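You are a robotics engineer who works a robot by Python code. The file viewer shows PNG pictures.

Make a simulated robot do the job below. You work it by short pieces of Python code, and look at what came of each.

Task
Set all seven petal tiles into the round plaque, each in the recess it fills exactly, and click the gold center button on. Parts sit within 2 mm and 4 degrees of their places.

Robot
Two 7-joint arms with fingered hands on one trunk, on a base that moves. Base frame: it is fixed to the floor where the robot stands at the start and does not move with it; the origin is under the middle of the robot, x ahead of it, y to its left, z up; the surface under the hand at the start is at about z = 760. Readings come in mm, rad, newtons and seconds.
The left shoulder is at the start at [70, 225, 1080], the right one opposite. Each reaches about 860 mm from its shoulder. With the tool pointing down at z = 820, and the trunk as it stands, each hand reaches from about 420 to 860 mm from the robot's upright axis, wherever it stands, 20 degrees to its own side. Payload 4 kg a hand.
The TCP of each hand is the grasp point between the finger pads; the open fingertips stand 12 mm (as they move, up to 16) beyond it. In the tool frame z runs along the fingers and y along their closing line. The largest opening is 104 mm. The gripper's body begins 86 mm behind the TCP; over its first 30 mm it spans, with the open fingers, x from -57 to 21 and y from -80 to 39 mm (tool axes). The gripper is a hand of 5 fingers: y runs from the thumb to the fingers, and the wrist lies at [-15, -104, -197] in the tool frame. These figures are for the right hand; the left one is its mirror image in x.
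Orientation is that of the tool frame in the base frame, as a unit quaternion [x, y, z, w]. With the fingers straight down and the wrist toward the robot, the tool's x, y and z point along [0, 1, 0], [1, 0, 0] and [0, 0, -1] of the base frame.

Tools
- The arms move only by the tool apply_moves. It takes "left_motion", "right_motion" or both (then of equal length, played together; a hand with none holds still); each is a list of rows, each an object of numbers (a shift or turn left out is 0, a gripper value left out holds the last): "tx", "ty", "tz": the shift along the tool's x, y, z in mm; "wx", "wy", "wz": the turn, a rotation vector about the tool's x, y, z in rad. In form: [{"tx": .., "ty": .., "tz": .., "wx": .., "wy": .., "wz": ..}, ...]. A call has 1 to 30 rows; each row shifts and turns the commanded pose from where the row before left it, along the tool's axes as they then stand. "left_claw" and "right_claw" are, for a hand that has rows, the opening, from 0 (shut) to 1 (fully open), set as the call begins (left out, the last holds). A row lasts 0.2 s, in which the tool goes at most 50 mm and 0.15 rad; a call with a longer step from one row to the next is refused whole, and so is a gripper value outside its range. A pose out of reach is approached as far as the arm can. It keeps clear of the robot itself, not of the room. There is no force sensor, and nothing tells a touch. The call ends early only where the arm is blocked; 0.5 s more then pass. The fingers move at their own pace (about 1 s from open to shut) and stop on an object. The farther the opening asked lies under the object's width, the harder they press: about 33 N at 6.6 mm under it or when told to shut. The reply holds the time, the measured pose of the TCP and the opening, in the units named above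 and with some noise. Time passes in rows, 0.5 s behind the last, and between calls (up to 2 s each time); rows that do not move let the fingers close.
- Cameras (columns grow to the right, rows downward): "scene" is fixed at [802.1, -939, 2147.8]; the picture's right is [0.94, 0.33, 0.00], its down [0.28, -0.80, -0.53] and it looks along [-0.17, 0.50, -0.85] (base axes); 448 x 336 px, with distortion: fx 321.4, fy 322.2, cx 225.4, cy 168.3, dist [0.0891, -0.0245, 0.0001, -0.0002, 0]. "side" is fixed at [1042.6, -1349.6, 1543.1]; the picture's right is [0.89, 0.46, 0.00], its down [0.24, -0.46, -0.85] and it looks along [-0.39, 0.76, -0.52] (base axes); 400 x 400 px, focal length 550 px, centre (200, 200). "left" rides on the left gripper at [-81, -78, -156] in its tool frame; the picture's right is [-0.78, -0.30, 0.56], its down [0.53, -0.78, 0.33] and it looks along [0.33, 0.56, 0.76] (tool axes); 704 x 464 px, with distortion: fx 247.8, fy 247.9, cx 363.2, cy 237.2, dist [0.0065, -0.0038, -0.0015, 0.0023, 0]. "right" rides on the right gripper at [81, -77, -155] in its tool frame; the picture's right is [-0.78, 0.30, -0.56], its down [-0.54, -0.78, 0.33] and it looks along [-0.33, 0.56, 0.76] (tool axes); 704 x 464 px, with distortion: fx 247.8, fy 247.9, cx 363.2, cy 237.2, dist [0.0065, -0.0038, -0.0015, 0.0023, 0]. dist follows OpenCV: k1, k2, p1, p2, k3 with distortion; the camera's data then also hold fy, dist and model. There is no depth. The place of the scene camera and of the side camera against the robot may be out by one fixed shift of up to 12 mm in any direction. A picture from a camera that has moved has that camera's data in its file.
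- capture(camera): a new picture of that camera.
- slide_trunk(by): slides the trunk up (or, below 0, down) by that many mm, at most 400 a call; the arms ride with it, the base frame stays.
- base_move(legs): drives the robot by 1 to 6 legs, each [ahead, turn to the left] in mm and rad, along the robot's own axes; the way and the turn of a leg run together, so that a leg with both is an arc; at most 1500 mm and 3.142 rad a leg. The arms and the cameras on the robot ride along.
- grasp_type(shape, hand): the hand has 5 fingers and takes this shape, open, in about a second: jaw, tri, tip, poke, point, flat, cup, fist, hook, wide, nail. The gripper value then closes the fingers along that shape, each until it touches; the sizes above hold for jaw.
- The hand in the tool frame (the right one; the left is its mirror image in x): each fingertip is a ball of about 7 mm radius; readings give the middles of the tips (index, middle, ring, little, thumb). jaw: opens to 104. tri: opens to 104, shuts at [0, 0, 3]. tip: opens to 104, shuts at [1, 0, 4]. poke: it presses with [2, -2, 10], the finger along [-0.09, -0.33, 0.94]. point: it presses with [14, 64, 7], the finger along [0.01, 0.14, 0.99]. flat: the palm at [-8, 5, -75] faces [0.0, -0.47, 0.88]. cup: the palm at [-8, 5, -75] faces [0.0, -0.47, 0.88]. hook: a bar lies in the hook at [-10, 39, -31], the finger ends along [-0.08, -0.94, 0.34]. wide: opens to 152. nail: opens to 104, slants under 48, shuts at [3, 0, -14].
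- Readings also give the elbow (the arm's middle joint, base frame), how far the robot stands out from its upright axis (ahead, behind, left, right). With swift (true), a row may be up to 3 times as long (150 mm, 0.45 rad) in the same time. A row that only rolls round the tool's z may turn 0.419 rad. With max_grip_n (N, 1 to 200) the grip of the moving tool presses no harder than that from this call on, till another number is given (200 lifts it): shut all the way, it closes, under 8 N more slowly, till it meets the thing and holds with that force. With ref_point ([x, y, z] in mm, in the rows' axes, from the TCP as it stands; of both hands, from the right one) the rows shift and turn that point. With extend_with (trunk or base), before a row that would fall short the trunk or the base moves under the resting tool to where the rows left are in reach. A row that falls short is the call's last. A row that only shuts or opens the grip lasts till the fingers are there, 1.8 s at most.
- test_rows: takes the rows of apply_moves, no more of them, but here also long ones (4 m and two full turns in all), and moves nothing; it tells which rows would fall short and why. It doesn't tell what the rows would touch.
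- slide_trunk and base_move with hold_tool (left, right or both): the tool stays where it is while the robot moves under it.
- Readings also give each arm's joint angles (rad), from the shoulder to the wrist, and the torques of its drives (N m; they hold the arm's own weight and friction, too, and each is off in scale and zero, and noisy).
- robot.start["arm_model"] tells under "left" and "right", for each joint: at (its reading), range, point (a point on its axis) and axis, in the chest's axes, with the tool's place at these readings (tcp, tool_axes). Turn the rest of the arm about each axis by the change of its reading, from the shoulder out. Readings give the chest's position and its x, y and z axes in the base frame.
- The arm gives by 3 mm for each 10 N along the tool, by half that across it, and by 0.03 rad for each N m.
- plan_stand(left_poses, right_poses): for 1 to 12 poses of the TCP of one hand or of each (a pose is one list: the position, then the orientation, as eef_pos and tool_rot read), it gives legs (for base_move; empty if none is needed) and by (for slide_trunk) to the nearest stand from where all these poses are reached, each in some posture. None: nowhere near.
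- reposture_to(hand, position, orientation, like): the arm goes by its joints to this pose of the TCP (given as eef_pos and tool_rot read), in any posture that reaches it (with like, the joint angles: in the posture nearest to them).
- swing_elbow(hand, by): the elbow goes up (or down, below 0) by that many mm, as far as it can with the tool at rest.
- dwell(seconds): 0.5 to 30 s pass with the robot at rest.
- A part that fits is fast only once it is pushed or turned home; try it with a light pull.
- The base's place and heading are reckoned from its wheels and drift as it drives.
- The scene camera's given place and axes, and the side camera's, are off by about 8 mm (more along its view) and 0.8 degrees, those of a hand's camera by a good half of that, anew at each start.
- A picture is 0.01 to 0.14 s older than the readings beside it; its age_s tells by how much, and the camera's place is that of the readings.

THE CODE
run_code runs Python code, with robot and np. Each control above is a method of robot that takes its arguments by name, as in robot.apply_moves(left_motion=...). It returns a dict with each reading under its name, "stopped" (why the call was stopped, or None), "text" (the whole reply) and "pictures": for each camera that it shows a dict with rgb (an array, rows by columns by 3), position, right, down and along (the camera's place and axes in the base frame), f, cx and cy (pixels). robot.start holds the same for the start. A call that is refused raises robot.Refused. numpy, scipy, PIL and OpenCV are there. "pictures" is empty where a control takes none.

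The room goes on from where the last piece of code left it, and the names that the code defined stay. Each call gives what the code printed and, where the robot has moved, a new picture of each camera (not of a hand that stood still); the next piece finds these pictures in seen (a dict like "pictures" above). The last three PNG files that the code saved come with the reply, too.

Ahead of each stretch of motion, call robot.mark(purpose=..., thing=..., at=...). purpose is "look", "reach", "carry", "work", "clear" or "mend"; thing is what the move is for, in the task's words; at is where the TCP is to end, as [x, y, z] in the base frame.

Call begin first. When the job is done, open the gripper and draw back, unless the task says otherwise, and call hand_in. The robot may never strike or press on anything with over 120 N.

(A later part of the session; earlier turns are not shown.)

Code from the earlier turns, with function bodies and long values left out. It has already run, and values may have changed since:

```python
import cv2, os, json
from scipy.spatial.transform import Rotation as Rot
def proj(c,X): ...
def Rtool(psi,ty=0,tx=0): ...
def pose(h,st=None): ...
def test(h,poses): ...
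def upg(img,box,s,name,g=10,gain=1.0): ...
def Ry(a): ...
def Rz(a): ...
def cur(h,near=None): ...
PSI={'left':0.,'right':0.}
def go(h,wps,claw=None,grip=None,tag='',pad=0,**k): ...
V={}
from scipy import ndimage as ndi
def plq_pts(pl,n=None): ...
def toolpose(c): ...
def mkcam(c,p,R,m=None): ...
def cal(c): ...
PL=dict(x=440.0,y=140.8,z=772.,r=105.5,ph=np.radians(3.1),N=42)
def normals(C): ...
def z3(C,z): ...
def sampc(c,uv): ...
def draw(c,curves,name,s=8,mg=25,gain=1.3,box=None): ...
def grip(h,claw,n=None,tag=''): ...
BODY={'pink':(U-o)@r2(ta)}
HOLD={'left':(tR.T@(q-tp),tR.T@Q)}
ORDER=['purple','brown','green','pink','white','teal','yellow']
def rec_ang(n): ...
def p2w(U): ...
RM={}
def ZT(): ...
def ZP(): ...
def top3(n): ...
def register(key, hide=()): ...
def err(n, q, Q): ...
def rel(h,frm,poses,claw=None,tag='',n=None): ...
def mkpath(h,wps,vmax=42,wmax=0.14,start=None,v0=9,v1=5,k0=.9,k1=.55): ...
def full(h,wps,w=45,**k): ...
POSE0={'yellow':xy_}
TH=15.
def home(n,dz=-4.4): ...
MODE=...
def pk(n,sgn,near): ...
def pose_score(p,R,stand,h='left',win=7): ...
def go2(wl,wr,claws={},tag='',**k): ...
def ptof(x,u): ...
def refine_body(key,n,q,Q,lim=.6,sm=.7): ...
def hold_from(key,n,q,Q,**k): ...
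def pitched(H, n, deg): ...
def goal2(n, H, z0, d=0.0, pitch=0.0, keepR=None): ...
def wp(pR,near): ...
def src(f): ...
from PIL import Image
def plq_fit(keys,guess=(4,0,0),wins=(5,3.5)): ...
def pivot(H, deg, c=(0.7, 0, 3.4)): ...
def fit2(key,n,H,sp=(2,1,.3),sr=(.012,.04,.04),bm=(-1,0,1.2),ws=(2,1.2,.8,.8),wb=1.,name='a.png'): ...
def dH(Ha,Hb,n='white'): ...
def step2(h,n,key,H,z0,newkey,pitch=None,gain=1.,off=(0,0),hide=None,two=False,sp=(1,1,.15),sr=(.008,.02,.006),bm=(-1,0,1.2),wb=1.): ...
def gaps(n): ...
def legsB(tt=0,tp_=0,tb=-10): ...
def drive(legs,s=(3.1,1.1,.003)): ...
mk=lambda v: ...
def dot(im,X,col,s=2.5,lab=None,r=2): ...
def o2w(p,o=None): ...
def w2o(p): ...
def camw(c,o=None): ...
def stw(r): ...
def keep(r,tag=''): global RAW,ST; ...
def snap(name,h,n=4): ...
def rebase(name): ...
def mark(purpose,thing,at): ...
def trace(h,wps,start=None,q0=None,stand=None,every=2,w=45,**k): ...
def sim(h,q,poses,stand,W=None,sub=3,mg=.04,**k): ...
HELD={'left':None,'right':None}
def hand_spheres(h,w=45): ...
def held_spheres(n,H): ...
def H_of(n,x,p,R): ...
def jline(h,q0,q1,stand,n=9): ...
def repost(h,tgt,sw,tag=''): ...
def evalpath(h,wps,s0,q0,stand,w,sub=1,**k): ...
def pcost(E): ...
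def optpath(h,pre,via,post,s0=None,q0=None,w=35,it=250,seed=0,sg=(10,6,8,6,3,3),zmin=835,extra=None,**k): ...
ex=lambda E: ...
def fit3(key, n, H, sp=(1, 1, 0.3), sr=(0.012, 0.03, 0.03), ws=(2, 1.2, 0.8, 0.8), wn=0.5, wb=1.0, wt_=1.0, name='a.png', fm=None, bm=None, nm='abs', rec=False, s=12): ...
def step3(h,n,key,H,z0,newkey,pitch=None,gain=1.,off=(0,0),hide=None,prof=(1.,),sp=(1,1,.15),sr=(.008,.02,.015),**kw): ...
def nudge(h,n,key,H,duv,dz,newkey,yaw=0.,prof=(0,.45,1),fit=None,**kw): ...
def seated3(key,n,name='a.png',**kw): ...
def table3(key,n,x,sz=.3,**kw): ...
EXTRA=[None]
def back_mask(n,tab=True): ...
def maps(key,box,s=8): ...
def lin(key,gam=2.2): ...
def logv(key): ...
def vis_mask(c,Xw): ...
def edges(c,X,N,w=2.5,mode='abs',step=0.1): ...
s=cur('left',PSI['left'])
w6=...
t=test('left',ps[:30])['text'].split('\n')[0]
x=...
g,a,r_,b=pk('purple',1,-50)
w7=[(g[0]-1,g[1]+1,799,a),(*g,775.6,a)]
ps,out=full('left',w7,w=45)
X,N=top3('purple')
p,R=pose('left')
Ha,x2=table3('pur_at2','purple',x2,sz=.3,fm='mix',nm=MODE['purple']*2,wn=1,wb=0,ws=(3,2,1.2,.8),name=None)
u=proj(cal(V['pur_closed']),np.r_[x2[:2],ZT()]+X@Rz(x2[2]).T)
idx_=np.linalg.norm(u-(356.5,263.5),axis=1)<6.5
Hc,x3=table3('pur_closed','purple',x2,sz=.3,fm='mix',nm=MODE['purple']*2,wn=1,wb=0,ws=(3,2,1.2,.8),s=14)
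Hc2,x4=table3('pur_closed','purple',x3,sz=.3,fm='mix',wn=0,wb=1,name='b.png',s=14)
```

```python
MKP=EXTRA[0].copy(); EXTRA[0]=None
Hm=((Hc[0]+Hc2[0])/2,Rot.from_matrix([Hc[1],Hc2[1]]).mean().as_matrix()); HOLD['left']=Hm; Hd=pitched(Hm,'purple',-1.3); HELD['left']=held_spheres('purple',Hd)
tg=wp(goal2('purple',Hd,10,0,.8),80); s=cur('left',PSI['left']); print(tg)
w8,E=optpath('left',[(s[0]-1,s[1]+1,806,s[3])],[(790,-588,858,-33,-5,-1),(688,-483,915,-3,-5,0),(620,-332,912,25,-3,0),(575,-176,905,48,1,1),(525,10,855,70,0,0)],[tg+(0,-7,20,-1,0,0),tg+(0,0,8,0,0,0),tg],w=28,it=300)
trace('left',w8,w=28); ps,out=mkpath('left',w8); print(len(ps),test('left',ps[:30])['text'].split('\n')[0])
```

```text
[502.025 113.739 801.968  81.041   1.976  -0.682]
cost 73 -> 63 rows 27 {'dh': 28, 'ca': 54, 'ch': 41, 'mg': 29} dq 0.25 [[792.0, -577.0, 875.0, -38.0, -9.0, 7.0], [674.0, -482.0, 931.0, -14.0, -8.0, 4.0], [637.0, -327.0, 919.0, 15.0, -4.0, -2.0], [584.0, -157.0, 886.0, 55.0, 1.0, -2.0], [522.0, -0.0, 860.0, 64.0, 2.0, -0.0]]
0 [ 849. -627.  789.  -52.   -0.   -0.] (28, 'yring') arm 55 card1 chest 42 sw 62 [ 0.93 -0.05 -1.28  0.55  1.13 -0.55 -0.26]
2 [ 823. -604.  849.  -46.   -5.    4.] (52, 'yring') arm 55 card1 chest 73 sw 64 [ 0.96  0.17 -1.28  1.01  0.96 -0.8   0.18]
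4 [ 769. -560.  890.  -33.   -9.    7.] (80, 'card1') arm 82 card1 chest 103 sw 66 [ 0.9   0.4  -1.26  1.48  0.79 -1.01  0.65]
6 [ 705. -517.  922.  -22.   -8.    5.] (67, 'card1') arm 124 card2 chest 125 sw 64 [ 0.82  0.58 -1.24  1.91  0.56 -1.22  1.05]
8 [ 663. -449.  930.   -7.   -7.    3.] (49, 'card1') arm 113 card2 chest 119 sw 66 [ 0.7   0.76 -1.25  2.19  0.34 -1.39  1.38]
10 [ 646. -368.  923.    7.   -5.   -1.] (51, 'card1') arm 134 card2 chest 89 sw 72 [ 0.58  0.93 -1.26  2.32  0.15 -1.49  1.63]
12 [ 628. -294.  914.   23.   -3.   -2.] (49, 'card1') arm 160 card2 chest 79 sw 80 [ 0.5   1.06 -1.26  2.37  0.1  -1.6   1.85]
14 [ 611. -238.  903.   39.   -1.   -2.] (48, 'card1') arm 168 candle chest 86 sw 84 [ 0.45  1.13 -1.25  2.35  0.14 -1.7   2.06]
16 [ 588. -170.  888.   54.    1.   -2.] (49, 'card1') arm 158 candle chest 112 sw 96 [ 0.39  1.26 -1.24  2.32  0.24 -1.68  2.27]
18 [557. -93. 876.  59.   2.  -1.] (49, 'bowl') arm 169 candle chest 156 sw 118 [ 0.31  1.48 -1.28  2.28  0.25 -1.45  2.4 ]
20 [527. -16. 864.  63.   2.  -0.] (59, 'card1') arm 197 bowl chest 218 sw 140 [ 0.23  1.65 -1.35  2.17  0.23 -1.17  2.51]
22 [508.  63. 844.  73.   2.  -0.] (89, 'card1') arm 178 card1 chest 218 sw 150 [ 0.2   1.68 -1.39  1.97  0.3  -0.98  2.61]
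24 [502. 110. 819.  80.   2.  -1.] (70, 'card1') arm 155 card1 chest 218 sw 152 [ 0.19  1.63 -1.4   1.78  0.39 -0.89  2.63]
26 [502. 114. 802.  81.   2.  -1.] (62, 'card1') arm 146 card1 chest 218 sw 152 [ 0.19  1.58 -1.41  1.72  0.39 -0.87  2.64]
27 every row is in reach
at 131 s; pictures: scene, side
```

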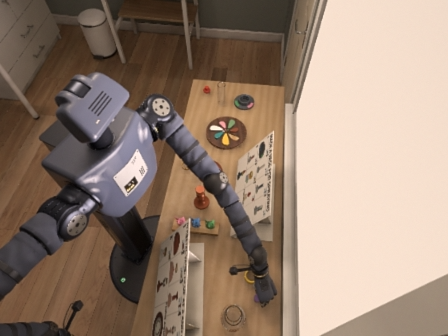

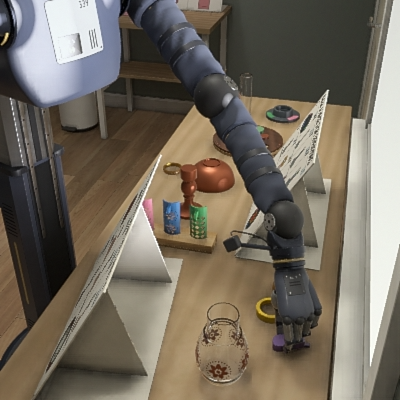

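```python
mark('carry','purple petal tile',tg)
go('left',w8,tag='pur_hov'); snap('pur_hov','left',16)
HID=list(ORDER)
register('pur_hov',HID)
c=cal(V['pur_hov']); draw(c,[(plq_pts(PL),(0,255,0))]+[(z3(p2w(RM[n][0]),ZP()),(0,255,255)) for n in ORDER],'b.png',s=4,mg=10);
EXTRA[0]=MKP
for kw in (dict(fm='mix',nm=MODE['purple']*2,wn=1,wb=0),dict(fm='mix',wn=0,wb=1),dict(fm='mix',nm=MODE['purple']*2,wn=.7,wb=1)):
    H,q,Q=fit3('pur_hov','purple',Hd,sp=(1,1,.2),sr=(.01,.02,.025),s=14,**kw); dH(Hm,H,'purple'); err('purple',q,Q)
```

```text
t 136.6 left [503.03 114.17 802.4   81.07   2.15  -0.98] grip 26.5 idx [-1.1 18.1  3.8] thumb [ -1.3 -20.6   3.5] swivel 153 [145.] ['card1'] q [0.089, 1.583, -1.309, 1.728, 0.393, -0.881, 2.634] tau [1.5, 14.83, 3.42, 0.33, -0.4, -0.81, 0.08] chest [220.5, -489.1, 1305.0]
pur_hov 29 studs rms 0.10 [ 0.716 -0.019  1.068 -0.001  0.002  0.001]
  view shift [ 0.38 -0.31  1.06] [-0.04  0.06  0.03]
pur_hov d [ 1.43 -0.31 -0.04] [-0.18 -0.63  2.4 ] ± [0.21 0.15 0.2 ] [0.44 0.92 0.76] [(29, 0.01, 0.16), (24, 0.49, 0.62)]
   vs ref: pinch [1.42 0.3  0.02] rpy [ 0.02 -1.94  2.4 ]
  err tab [ 2.27 -1.06 12.19] mid [ 2.14  0.88 11.88] end [ 1.99  1.92 11.72] roll/pitch/yaw [0.24 0.41 2.44]
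pur_hov d [-0.15  0.29 -0.07] [-0.27 -2.19  3.45] ± [0.11 0.15 0.2 ] [0.56 0.89 0.6 ] [(29, -0.06, 0.12), (26, -0.12, 0.33)]
   vs ref: pinch [-0.26  0.2  -0.08] rpy [ 0.55 -3.39  3.48]
  err tab [ 0.95 -1.94 10.9 ] mid [ 0.74  0.83 11.77] end [ 0.5   2.32 12.27] roll/pitch/yaw [ 0.79 -1.04  3.51]
pur_hov d [ 0.37 -0.05 -0.06] [0.62 1.34 4.85] ± [0.11 0.14 0.2 ] [0.46 0.66 0.49] [(29, 0.01, 0.13), (24, 1.04, 1.04), (26, -0.72, 0.72)]
   vs ref: pinch [ 0.35  0.11 -0.04] rpy [-0.13  0.19  4.85]
  err tab [ 1.05 -3.37 13.99] mid [ 0.67  0.5  11.99] end [ 0.3   2.59 10.92] roll/pitch/yaw [0.15 2.54 4.9 ]
at 137 s; pictures: scene, left, side, b.png, a.png
```

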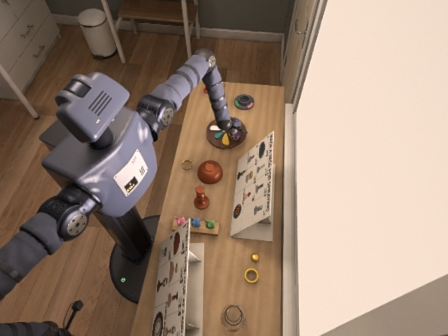

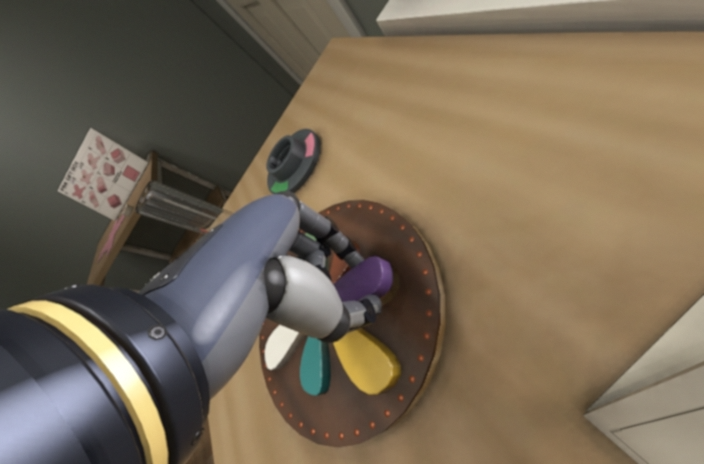

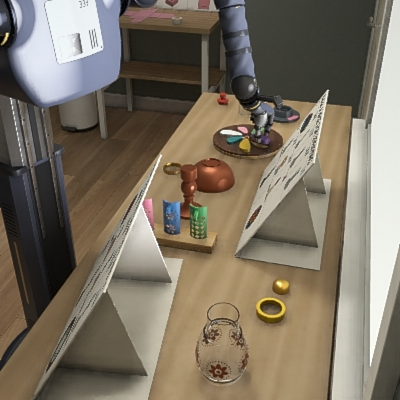

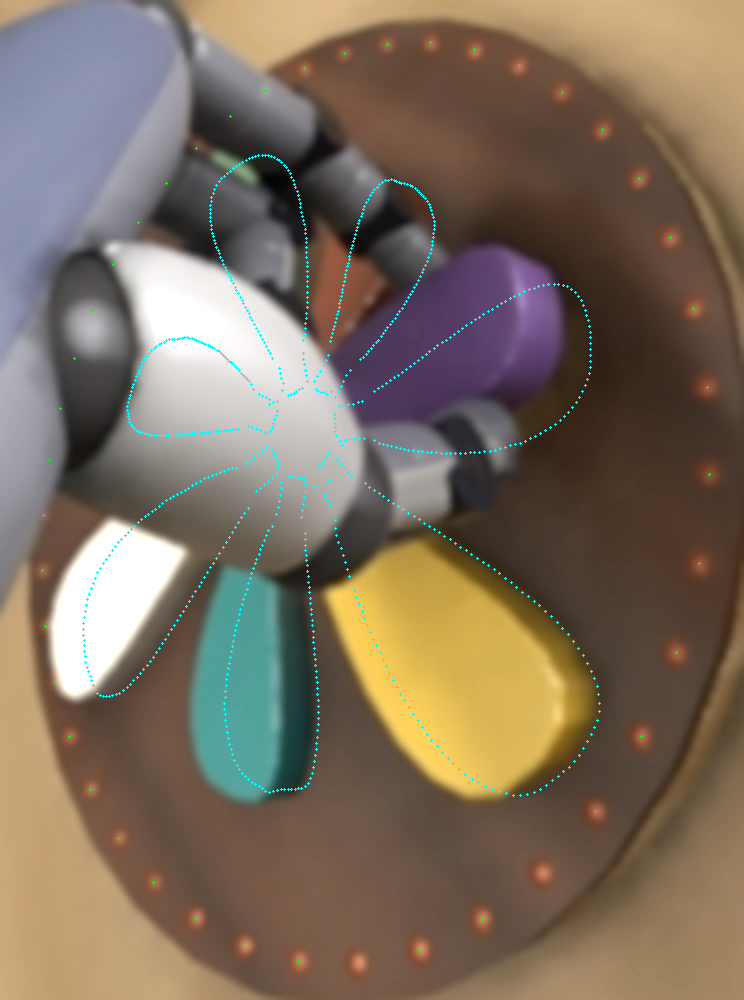

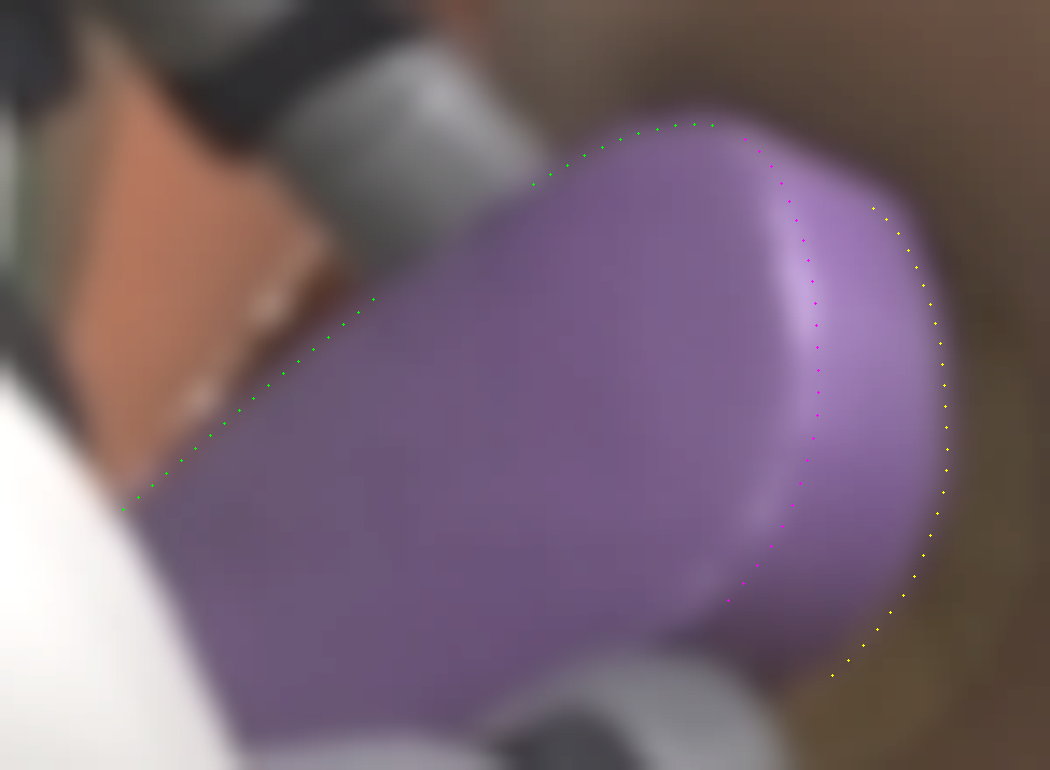

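```python
H,q,Q=fit3('pur_hov','purple',Hd,sp=(1,1,.2),sr=(.02,.05,.06),s=14,fm='mix',wn=0,wb=1,ws=(2.5,2,1.2,.8,.8)); dH(Hc2,H,'purple'); err('purple',q,Q)
box=(325,245,400,335); ims=[]
for k,HH in (('pur_closed',Hc2),('pur_hov',H)):
    f=V[k]['rgbf'][box[1]:box[3],box[0]:box[2]]; f=(f/np.percentile(f,97)).clip(0,1)**.8*255; im=cv2.resize(f.astype(np.uint8),None,fx=11,fy=11,interpolation=cv2.INTER_CUBIC)
    c0=mkcam(V[k],np.zeros(3),np.eye(3))
    for P,col in ((top3('purple')[0],(0,255,0)),(z3(BODY['purple'],0),(255,255,0))):
        for u in proj(c0,HH[0]+P@HH[1].T): cv2.circle(im,(int((u[0]-box[0]+.5)*11),int((u[1]-box[1]+.5)*11)),1,col,-1)
    for v in range(0,990,110): im[v,::6]=255
    for v in range(0,825,110): im[::6,v]=255
    ims.append(im)
Image.fromarray(np.hstack(ims)).save('b.png')
```

```text
pur_hov d [-0.17  0.37 -0.05] [-0.77 -4.25  2.32] ± [0.11 0.16 0.2 ] [1.04 1.35 0.91] [(29, -0.04, 0.13), (26, -0.05, 0.16)]
   vs ref: pinch [-0.58  0.26 -0.08] rpy [ 0.96 -5.48  2.59]
  err tab [ 1.27 -0.81  9.15] mid [ 1.08  1.05 11.69] end [ 0.9   2.05 13.1 ] roll/pitch/yaw [ 1.2  -3.13  2.38]
at 137 s; pictures: a.png, b.png
```

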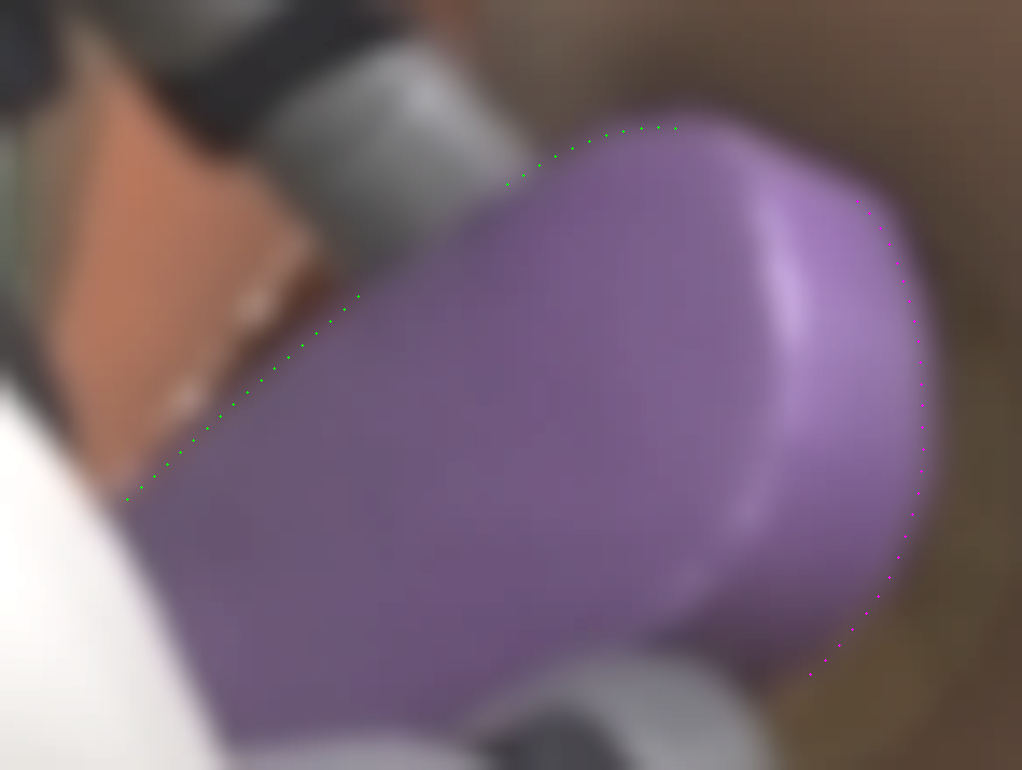

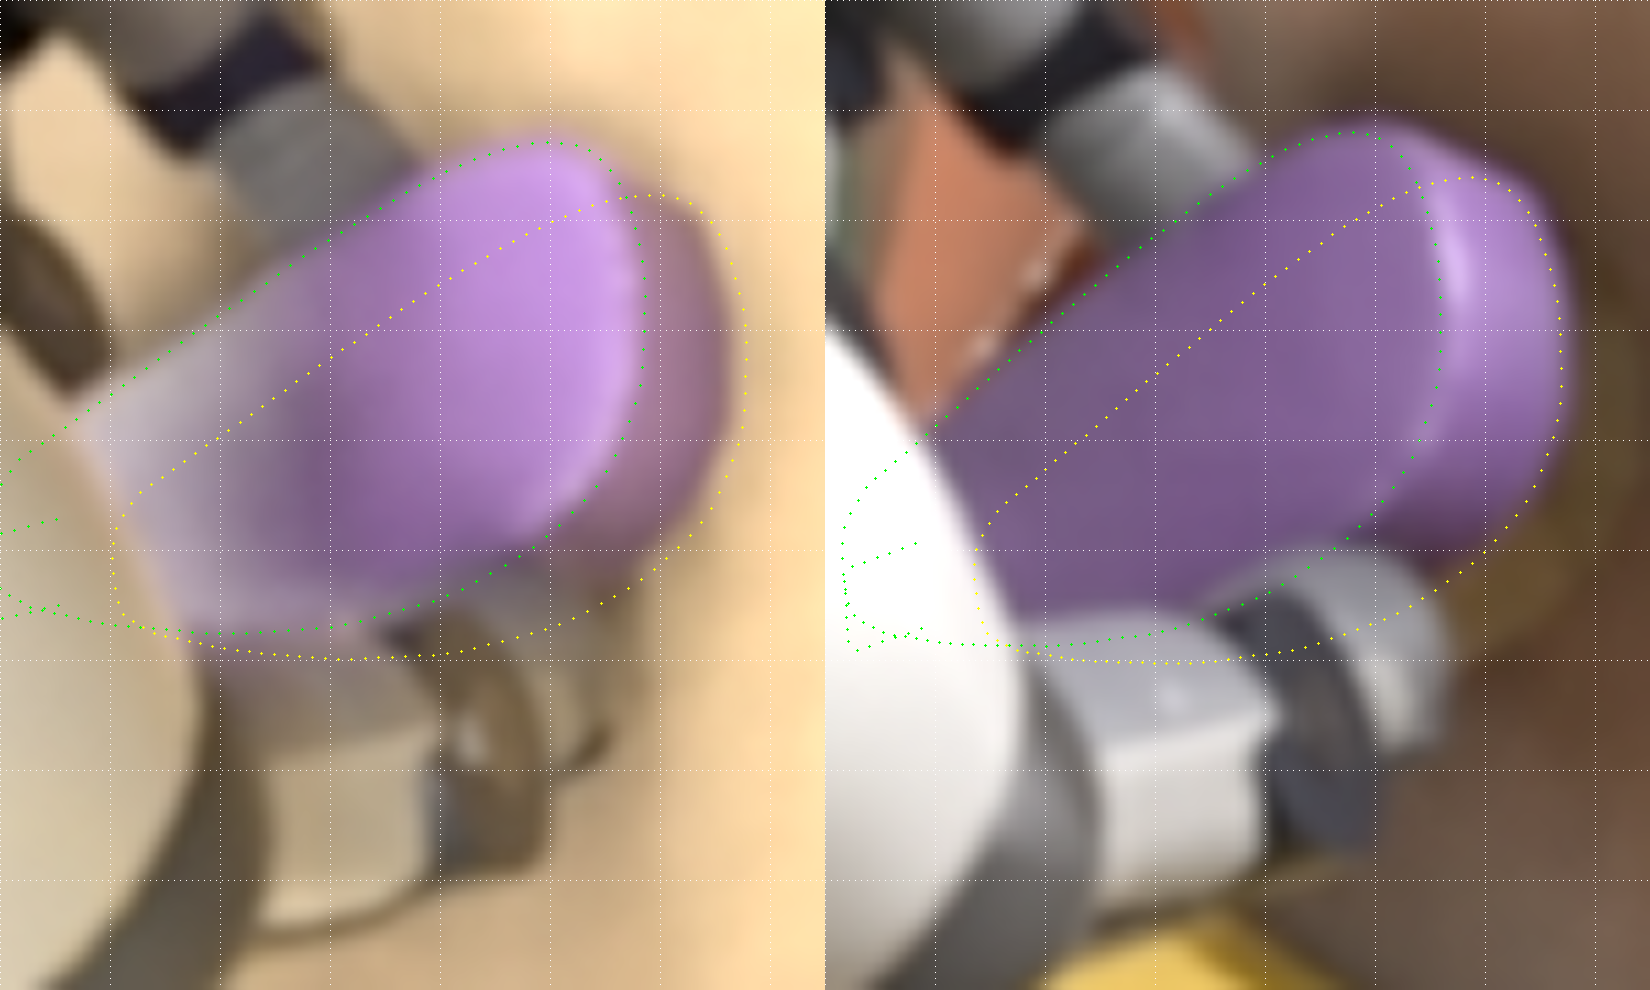

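```python
KW=dict(fm='mix',wn=0,wb=1,s=14)
H,q,Q=fit3('pur_hov','purple',pitched(Hm,'purple',-2.),sp=(1,1,.2),sr=(.008,.008,.06),ws=(2.5,2,1.2,.8,.8),name=None,**KW); dH(Hm,H,'purple'); err('purple',q,Q)
H1=step3('left','purple','pur_hov',H,2.4,'pur_low',pitch=.8,prof=(.4,.75,1.),sr=(.006,.01,.012),**KW)
```

```text
pur_hov d [-0.13  0.27 -0.06] [-0.1  -0.23  4.44] ± [0.11 0.15 0.2 ] [0.45 0.44 0.43] [(29, -0.05, 0.15), (26, -0.11, 0.38)]
   vs ref: pinch [-0.25  0.19 -0.07] rpy [-0.1  -2.23  4.44]
  err tab [ 0.83 -2.91 11.93] mid [ 0.54  0.63 11.85] end [ 0.23  2.55 11.81] roll/pitch/yaw [0.16 0.12 4.48]
move [-0.61 -0.57 -9.43] [-4.48  0.71  0.03]
t 137.5 left [502.33 112.77 794.8   76.58   2.62  -0.73] grip 26.5 idx [-1.1 18.1  3.8] thumb [ -1.3 -20.6   3.5] swivel 154 [147.] ['bowl'] q [0.077, 1.566, -1.319, 1.71, 0.319, -0.85, 2.625] tau [1.42, 15.17, 3.24, 0.3, -0.35, -0.79, 0.02] chest [220.5, -489.2, 1304.9]
pur_low 28 studs rms 0.10 [ 0.21   0.266  0.192 -0.001 -0.002  0.   ]
  view shift [ 0.46  0.09 -0.1 ] [-0.02 -0.06  0.  ]
pur_low d [ 0.07  0.14 -0.03] [-0.03  0.15 -0.65] ± [0.1  0.12 0.15] [0.34 0.5  0.37] [(27, -0.03, 0.09), (26, -0.09, 0.43)]
   vs ref: pinch [ 0.    0.16 -0.03] rpy [-0.09  0.13 -0.65]
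  err tab [0.84 0.08 3.51] mid [ 0.86 -0.39  2.98] end [ 0.89 -0.65  2.69] roll/pitch/yaw [-0.25  0.66 -0.59]
  miss [ 0.52 -0.81  0.57]
at 138 s; pictures: scene, left, side, a.png
```

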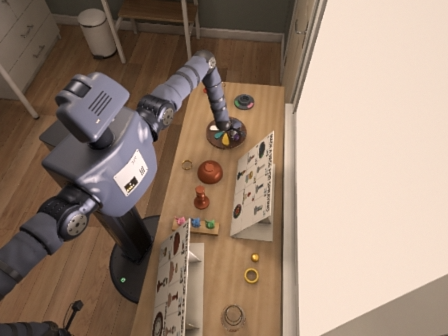

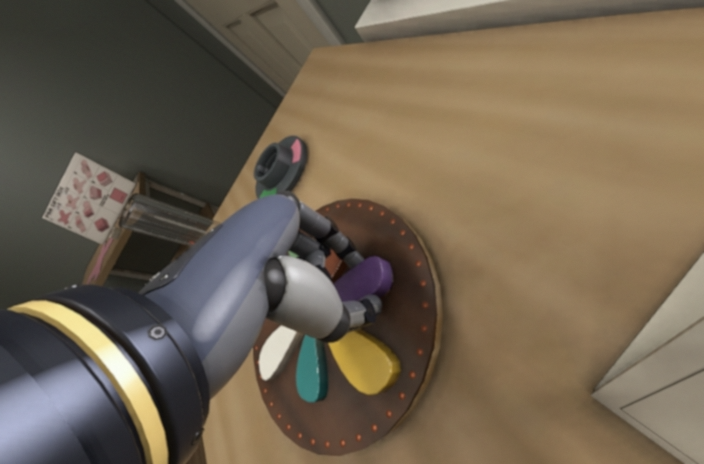

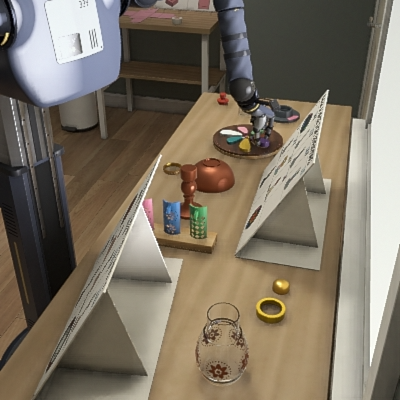

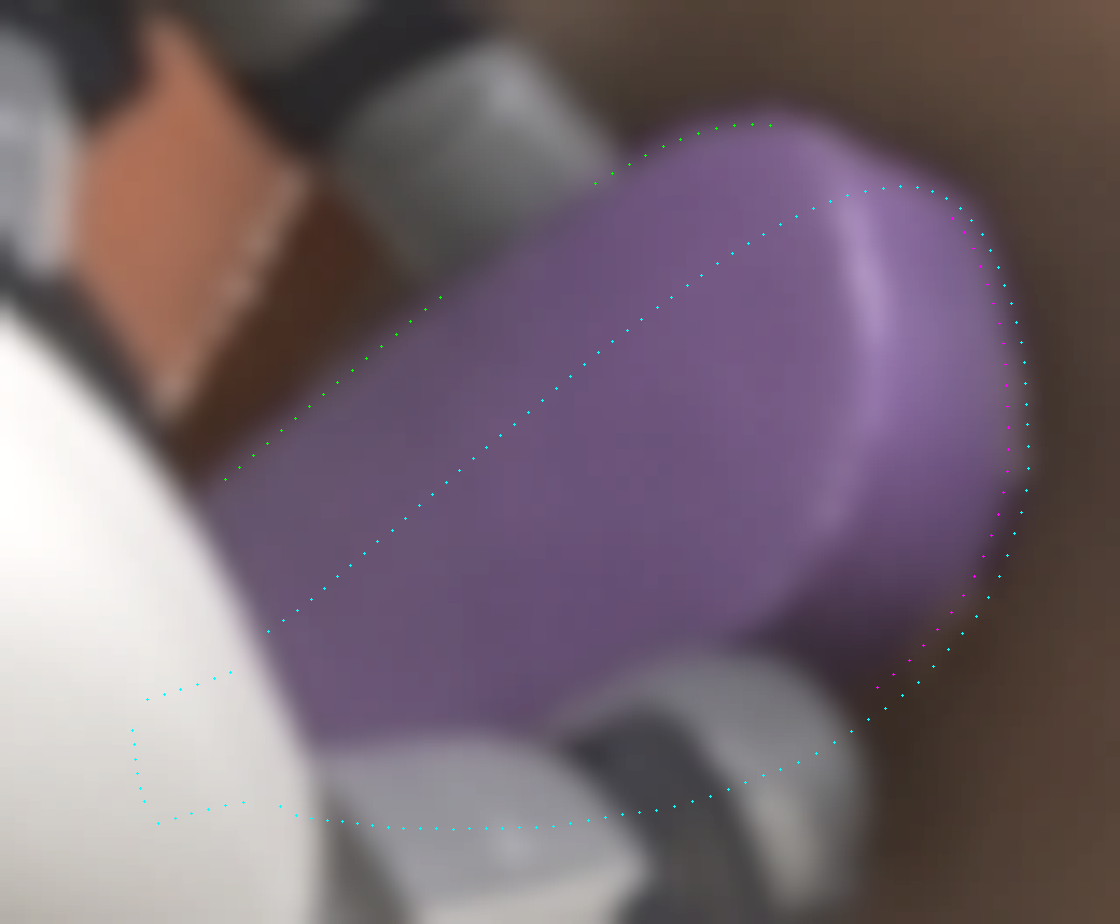

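```python
H2=nudge('left','purple','pur_low',H1,(-.65,.3),-4.3,'pur_in',yaw=.5,prof=(.2,.55,.8,1),**dict(KW,wb=.3))
ims=[upg(V[k]['rgb'],(325,245,400,330),10,None,g=0,gain=2.2) for k in ('pur_low','pur_in')]
Image.fromarray(np.hstack(ims)).save('b.png')
tp,tR=V['pur_in']['tp']; err('purple',tp+tR@H1[0],tR@H1[1]);
```

```text
t 138.5 left [501.43 112.87 789.9   77.14   2.5   -0.64] grip 26.5 idx [-1.1 18.1  3.8] thumb [ -1.3 -20.6   3.5] swivel 154 [143.] ['bowl'] q [0.075, 1.553, -1.319, 1.695, 0.325, -0.85, 2.627] tau [1.78, 15.47, 3.0, -0.28, -0.34, -0.74, 0.04] chest [220.4, -489.3, 1305.0]
pur_in 27 studs rms 0.09 [ 0.593  0.162  0.319 -0.001 -0.002  0.002]
  view shift [ 0.78 -0.08  0.  ] [ 0.   -0.08  0.09]
pur_in d [-0.48  0.11 -0.02] [-0.19  1.87  0.12] ± [0.28 0.24 0.29] [0.68 1.18 0.76] [(28, -0.04, 0.16), (26, -0.99, 0.99)]
   vs ref: pinch [-0.48 -0.1  -0.03] rpy [-0.95  1.62  0.12]
  err tab [-0.74 -0.64  0.45] mid [-0.78 -0.62 -1.37] end [-0.8  -0.61 -2.39] roll/pitch/yaw [-1.25  2.23  0.04]
  miss [-0.28 -0.1  -0.13] tool z 790.59
  err tab [ 0.01 -0.27 -0.95] mid [ 0.01 -0.34 -1.44] end [ 0.01 -0.37 -1.72] roll/pitch/yaw [-0.3   0.61 -0.08]
at 138 s; pictures: scene, left, side, a.png, b.png
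```

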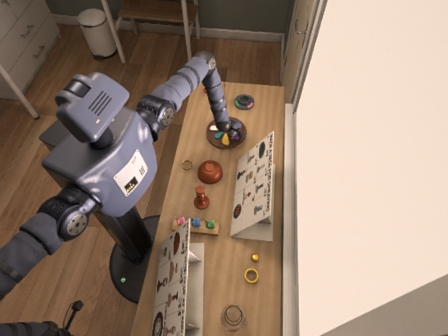

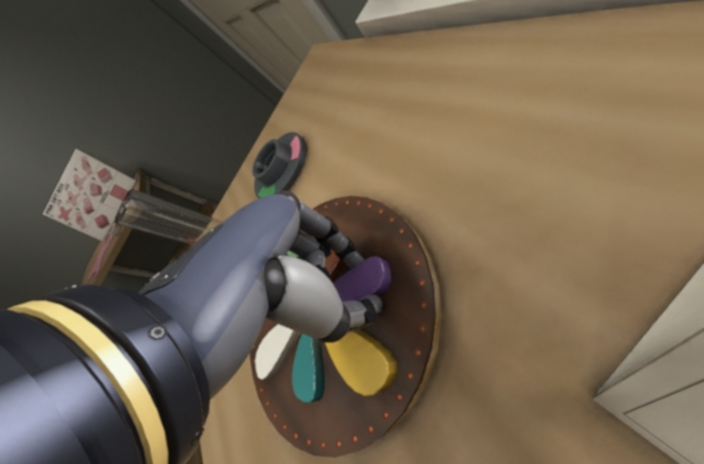

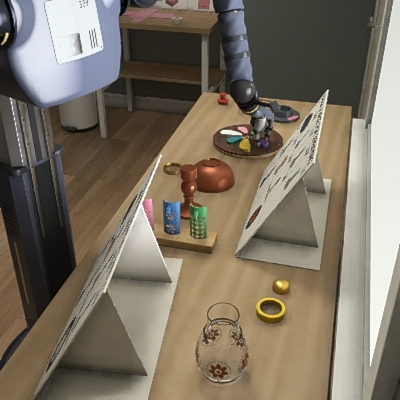

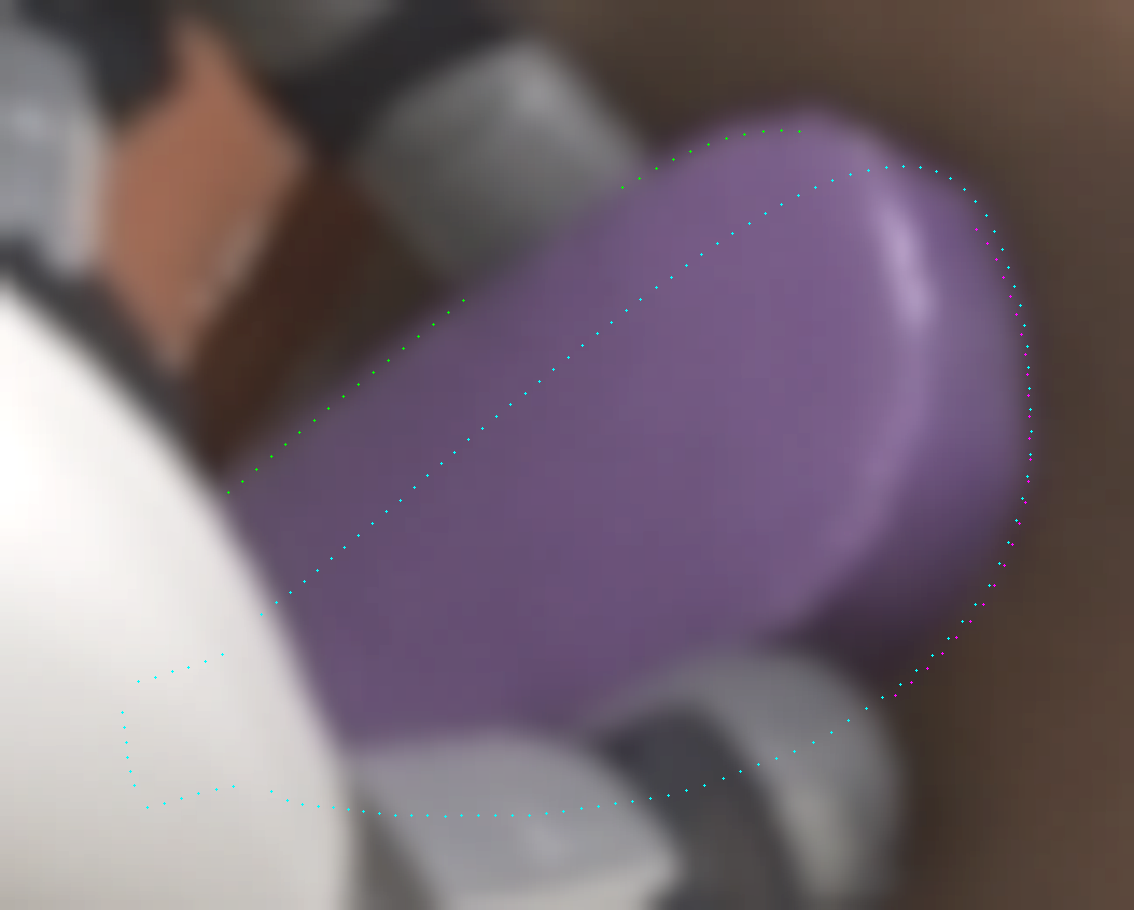

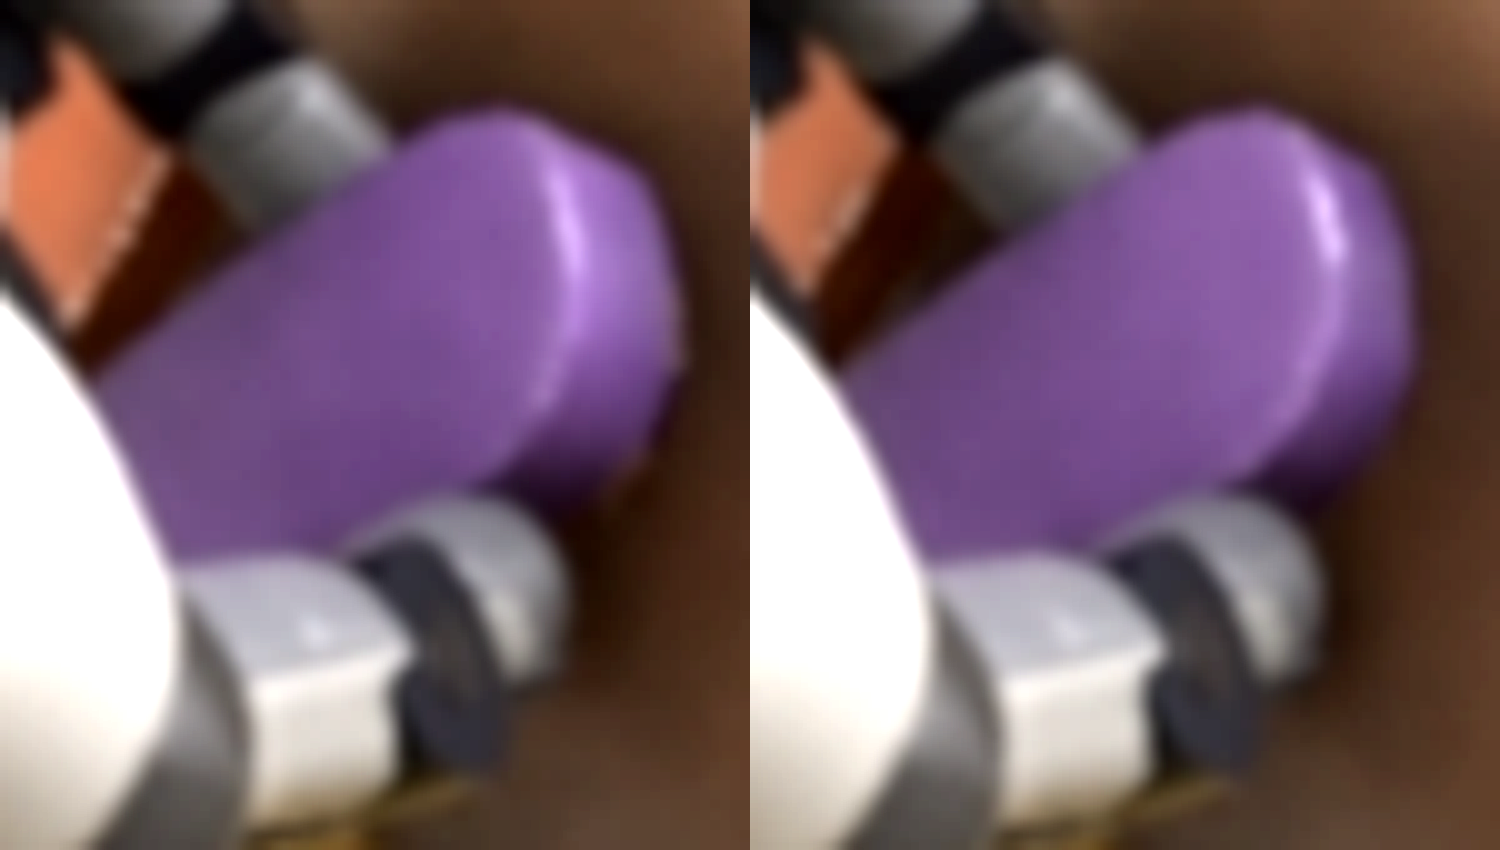

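```python
def ridge(key,n,q,Q):
    # offset (mm) of the bright line on the round end's top edge from the model edge
    c=cal(V[key]); B=BODY[n]; Nn=normals(B); k=(Nn[:,0]>.85); t=np.arange(-2.5,2.5,.05)
    I=sampc(c,proj(c,(q+z3(B[k],TH)@Q.T)[:,None]+(z3(Nn[k],0)@Q.T)[:,None]*t[None,:,None]))[...,1]; I=ndi.gaussian_filter1d(I,4,axis=1)
    return t[I.argmax(1)].round(2)
A=Rz(PL['ph']+rec_ang('purple'))
print('low: loose fit'); HL,q,Q=fit3('pur_low','purple',H1,sp=(1,1,.15),sr=(.02,.06,.06),name=None,**KW); err('purple',q,Q); print(ridge('pur_low','purple',q,Q))
tp,tR=V['pur_low']['tp']; print('with H1',ridge('pur_low','purple',tp+tR@H1[0],tR@H1[1]))
tp,tR=V['pur_in']['tp']
for base_,nm_ in ((H1,'H1'),(HL,'HL')):
    # turn about the pinch line till the tab is at the rim's level
    f=lambda d:((tp+tR@(lambda Hx:Hx[0]+Hx[1]@(11,0,0))(pivot(base_,d,(-1.2,0,3.4))))[2]-ZP())
    from scipy.optimize import brentq
    d=brentq(f,-10,10); Hp=pivot(base_,d,(-1.2,0,3.4)); print(nm_,'pivot',round(d,2)); err('purple',tp+tR@Hp[0],tR@Hp[1]); print(ridge('pur_in','purple',tp+tR@Hp[0],tR@Hp[1]))
    Hq,q,Q=fit3('pur_in','purple',Hp,sp=(.15,.5,.1),sr=(.003,.003,.05),name='a.png',rec=True,**dict(KW,wb=0)); err('purple',q,Q); print(ridge('pur_in','purple',q,Q))
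```

```text
low: loose fit
pur_low d [-0.04  0.07 -0.03] [-0.76 -0.9  -0.89] ± [0.1  0.14 0.15] [1.05 1.54 0.97] [(28, -0.01, 0.09), (26, -0.12, 0.36)]
  err tab [0.98 0.82 2.53] mid [ 1.02 -0.36  2.89] end [ 1.09 -1.    3.07] roll/pitch/yaw [-0.56 -0.47 -1.49]
[-0.4  -0.25  0.45  0.6   0.75  0.85  0.75  0.7   0.5   0.3   0.45  0.4   0.35  0.55  0.45  0.25]
with H1 [-0.7  -0.45  0.15  0.3   0.45  0.55  0.45  0.4   0.2   0.05  0.2   0.2   0.15  0.4   0.25  0.1 ]
H1 pivot 1.09
  err tab [-0.19 -0.32 -0.03] mid [-0.21 -0.38 -1.38] end [-0.21 -0.41 -2.12] roll/pitch/yaw [-0.52  1.68 -0.06]
[-0.5  -0.2   0.25  0.65  0.8   0.85  0.95  0.95  0.65  0.6   0.65  0.45  0.35  0.3   0.3   0.15]
pur_in d [ 0.07 -0.14 -0.02] [-0.01  0.01 -0.64] ± [0.14 0.1  0.1 ] [0.17 0.17 0.36] [(27, -0.02, 0.11)]
  err tab [-0.08  0.13 -0.04] mid [-0.08 -0.44 -1.39] end [-0.06 -0.75 -2.14] roll/pitch/yaw [-0.53  1.69 -0.71]
[-0.75 -0.5  -0.1   0.45  0.5   0.65  0.7   0.75  0.55  0.4   0.45  0.35  0.2   0.1   0.15  0.2 ]
HL pivot 2.26
  err tab [-0.29  0.36 -0.03] mid [-0.28 -0.39 -1.4 ] end [-0.25 -0.8  -2.18] roll/pitch/yaw [-1.08  1.69 -0.93]
[-0.5  -0.25  0.15  0.65  0.75  0.85  0.9   0.9   0.7   0.5   0.6   0.45  0.3   0.2   0.25  0.25]
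pur_in d [ 0.08 -0.14 -0.02] [-0.01  0.01  0.21] ± [0.14 0.1  0.1 ] [0.17 0.17 0.35] [(28, -0.03, 0.1)]
  err tab [-0.15  0.08 -0.04] mid [-0.15 -0.5  -1.42] end [-0.12 -0.82 -2.2 ] roll/pitch/yaw [-1.1   1.69 -0.72]
[-0.65 -0.35  0.05  0.5   0.6   0.7   0.8   0.8   0.55  0.4   0.5   0.35  0.2   0.1   0.15  0.2 ]
at 138 s; pictures: a.png
```

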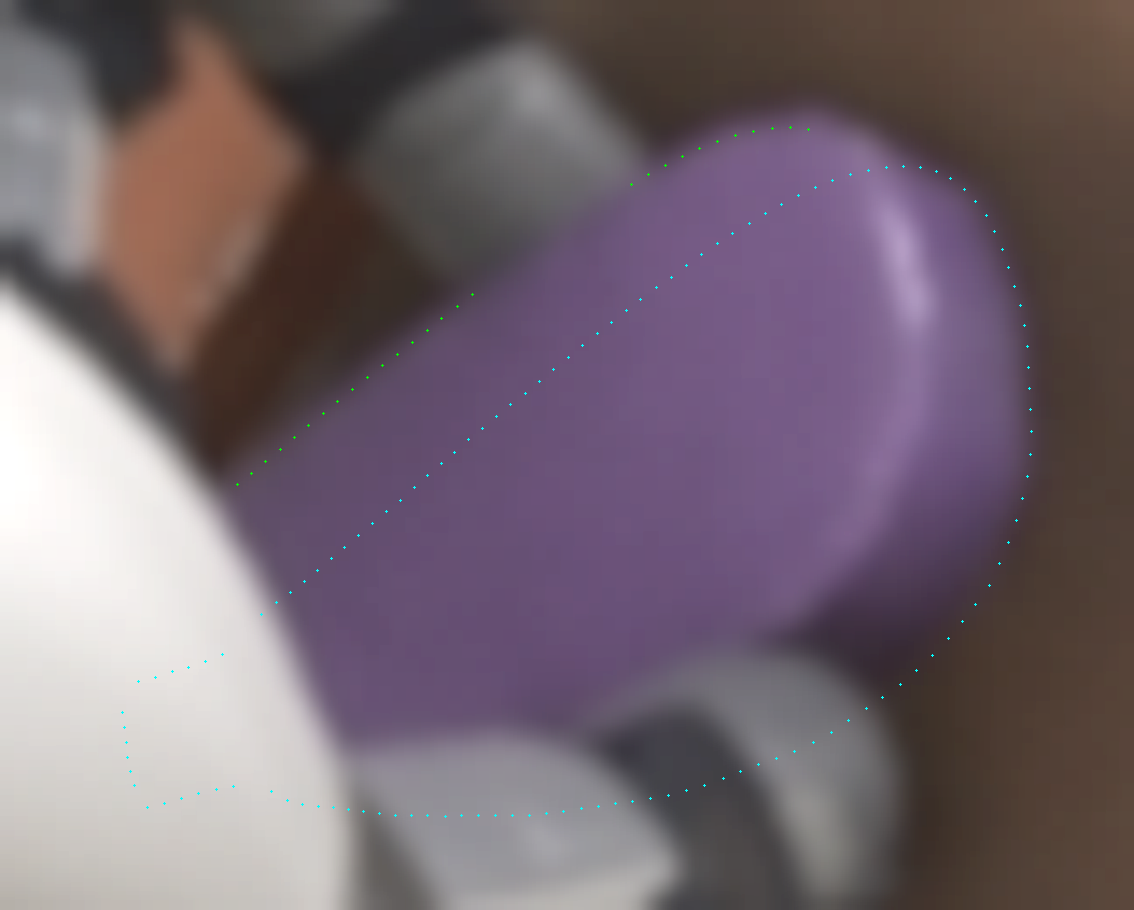

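```python
mark('clear','purple petal tile',pose('left')[0])
grip('left',0.37,tag='pur_rel'); snap('pur_rel','left',16); register('pur_rel',HID)
X,N=top3('purple'); EXTRA[0]=back_mask('purple',False)*(X[:,0]>31)
tp,tR=V['pur_rel']['tp']; p,A=home('purple'); c=cal(V['pur_rel'])
A2=A@Ry(np.radians(3.6)); p2=p+A@np.array([81,0,0])-A2@np.array([81,0,0])
for nm_,(pp,AA) in (('seated',(p,A)),('tab up',(p2,A2))):
    Hs,q,Q=fit3('pur_rel','purple',(tR.T@(pp-tp),tR.T@AA),sp=(.4,2,.05),sr=(.001,.001,.08),wb=0,wn=0,fm='mix',ws=(2.5,1.5,1,.8),name=None); print(nm_,end=''); err('purple',q,Q); print(ridge('pur_rel','purple',q,Q))
draw(c,[(p+top3('purple')[0]@A.T,(0,255,0)),(p2+top3('purple')[0]@A2.T,(255,255,0))],'a.png',s=14,mg=8,gain=2.2);
ims=[upg(V[k]['rgb'],(325,245,400,330),10,None,g=0,gain=2.2) for k in ('pur_in','pur_rel')]
Image.fromarray(np.hstack(ims)).save('b.png')
```

```text
t 139.8 left [502.43 114.27 790.9   77.14   2.5   -0.64] grip 38.1 idx [-0.1 24.8  3.8] thumb [ -1.1 -28.2   1.3] swivel 153 [144.] ['bowl'] q [0.075, 1.552, -1.319, 1.693, 0.325, -0.848, 2.627] tau [2.03, 15.49, 3.21, 0.24, -0.28, -0.62, 0.05] chest [220.4, -489.3, 1305.0]
pur_rel 28 studs rms 0.17 [ 0.128 -0.364 -0.492 -0.    -0.002  0.002]
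  view shift [ 0.28 -0.48 -0.67] [ 0.02 -0.07  0.08]
pur_rel d [ 0.31 -0.12 -0.  ] [-0.    0.   -0.13] ± [0.24 0.1  0.05] [0.06 0.06 0.33] [(38, -0.01, 0.06)]
seated  err tab [ 0.32  0.13 -4.4 ] mid [ 0.33  0.03 -4.4 ] end [ 0.34 -0.03 -4.4 ] roll/pitch/yaw [-0.    0.   -0.13]
[-2.   -1.5  -1.1  -1.1  -1.   -0.65 -0.65 -0.65 -0.6  -0.8  -0.9  -0.95 -0.95 -0.85 -0.9  -1.1 ]
pur_rel d [-0.07 -0.78 -0.  ] [-0.   -0.    2.32] ± [0.2  0.09 0.05] [0.06 0.06 0.31] [(39, -0.01, 0.06)]
tab up  err tab [ 0.51 -2.73 -0.07] mid [ 0.31 -0.9  -2.92] end [ 0.12  0.09 -4.46] roll/pitch/yaw [-0.07  3.6   2.32]
[-2.5  -2.   -1.95 -1.95 -1.7  -1.4  -1.4  -1.3  -1.3  -1.4  -1.45 -1.45 -1.4  -1.25 -1.25 -1.35]
at 140 s; pictures: scene, left, side, a.png, b.png
```

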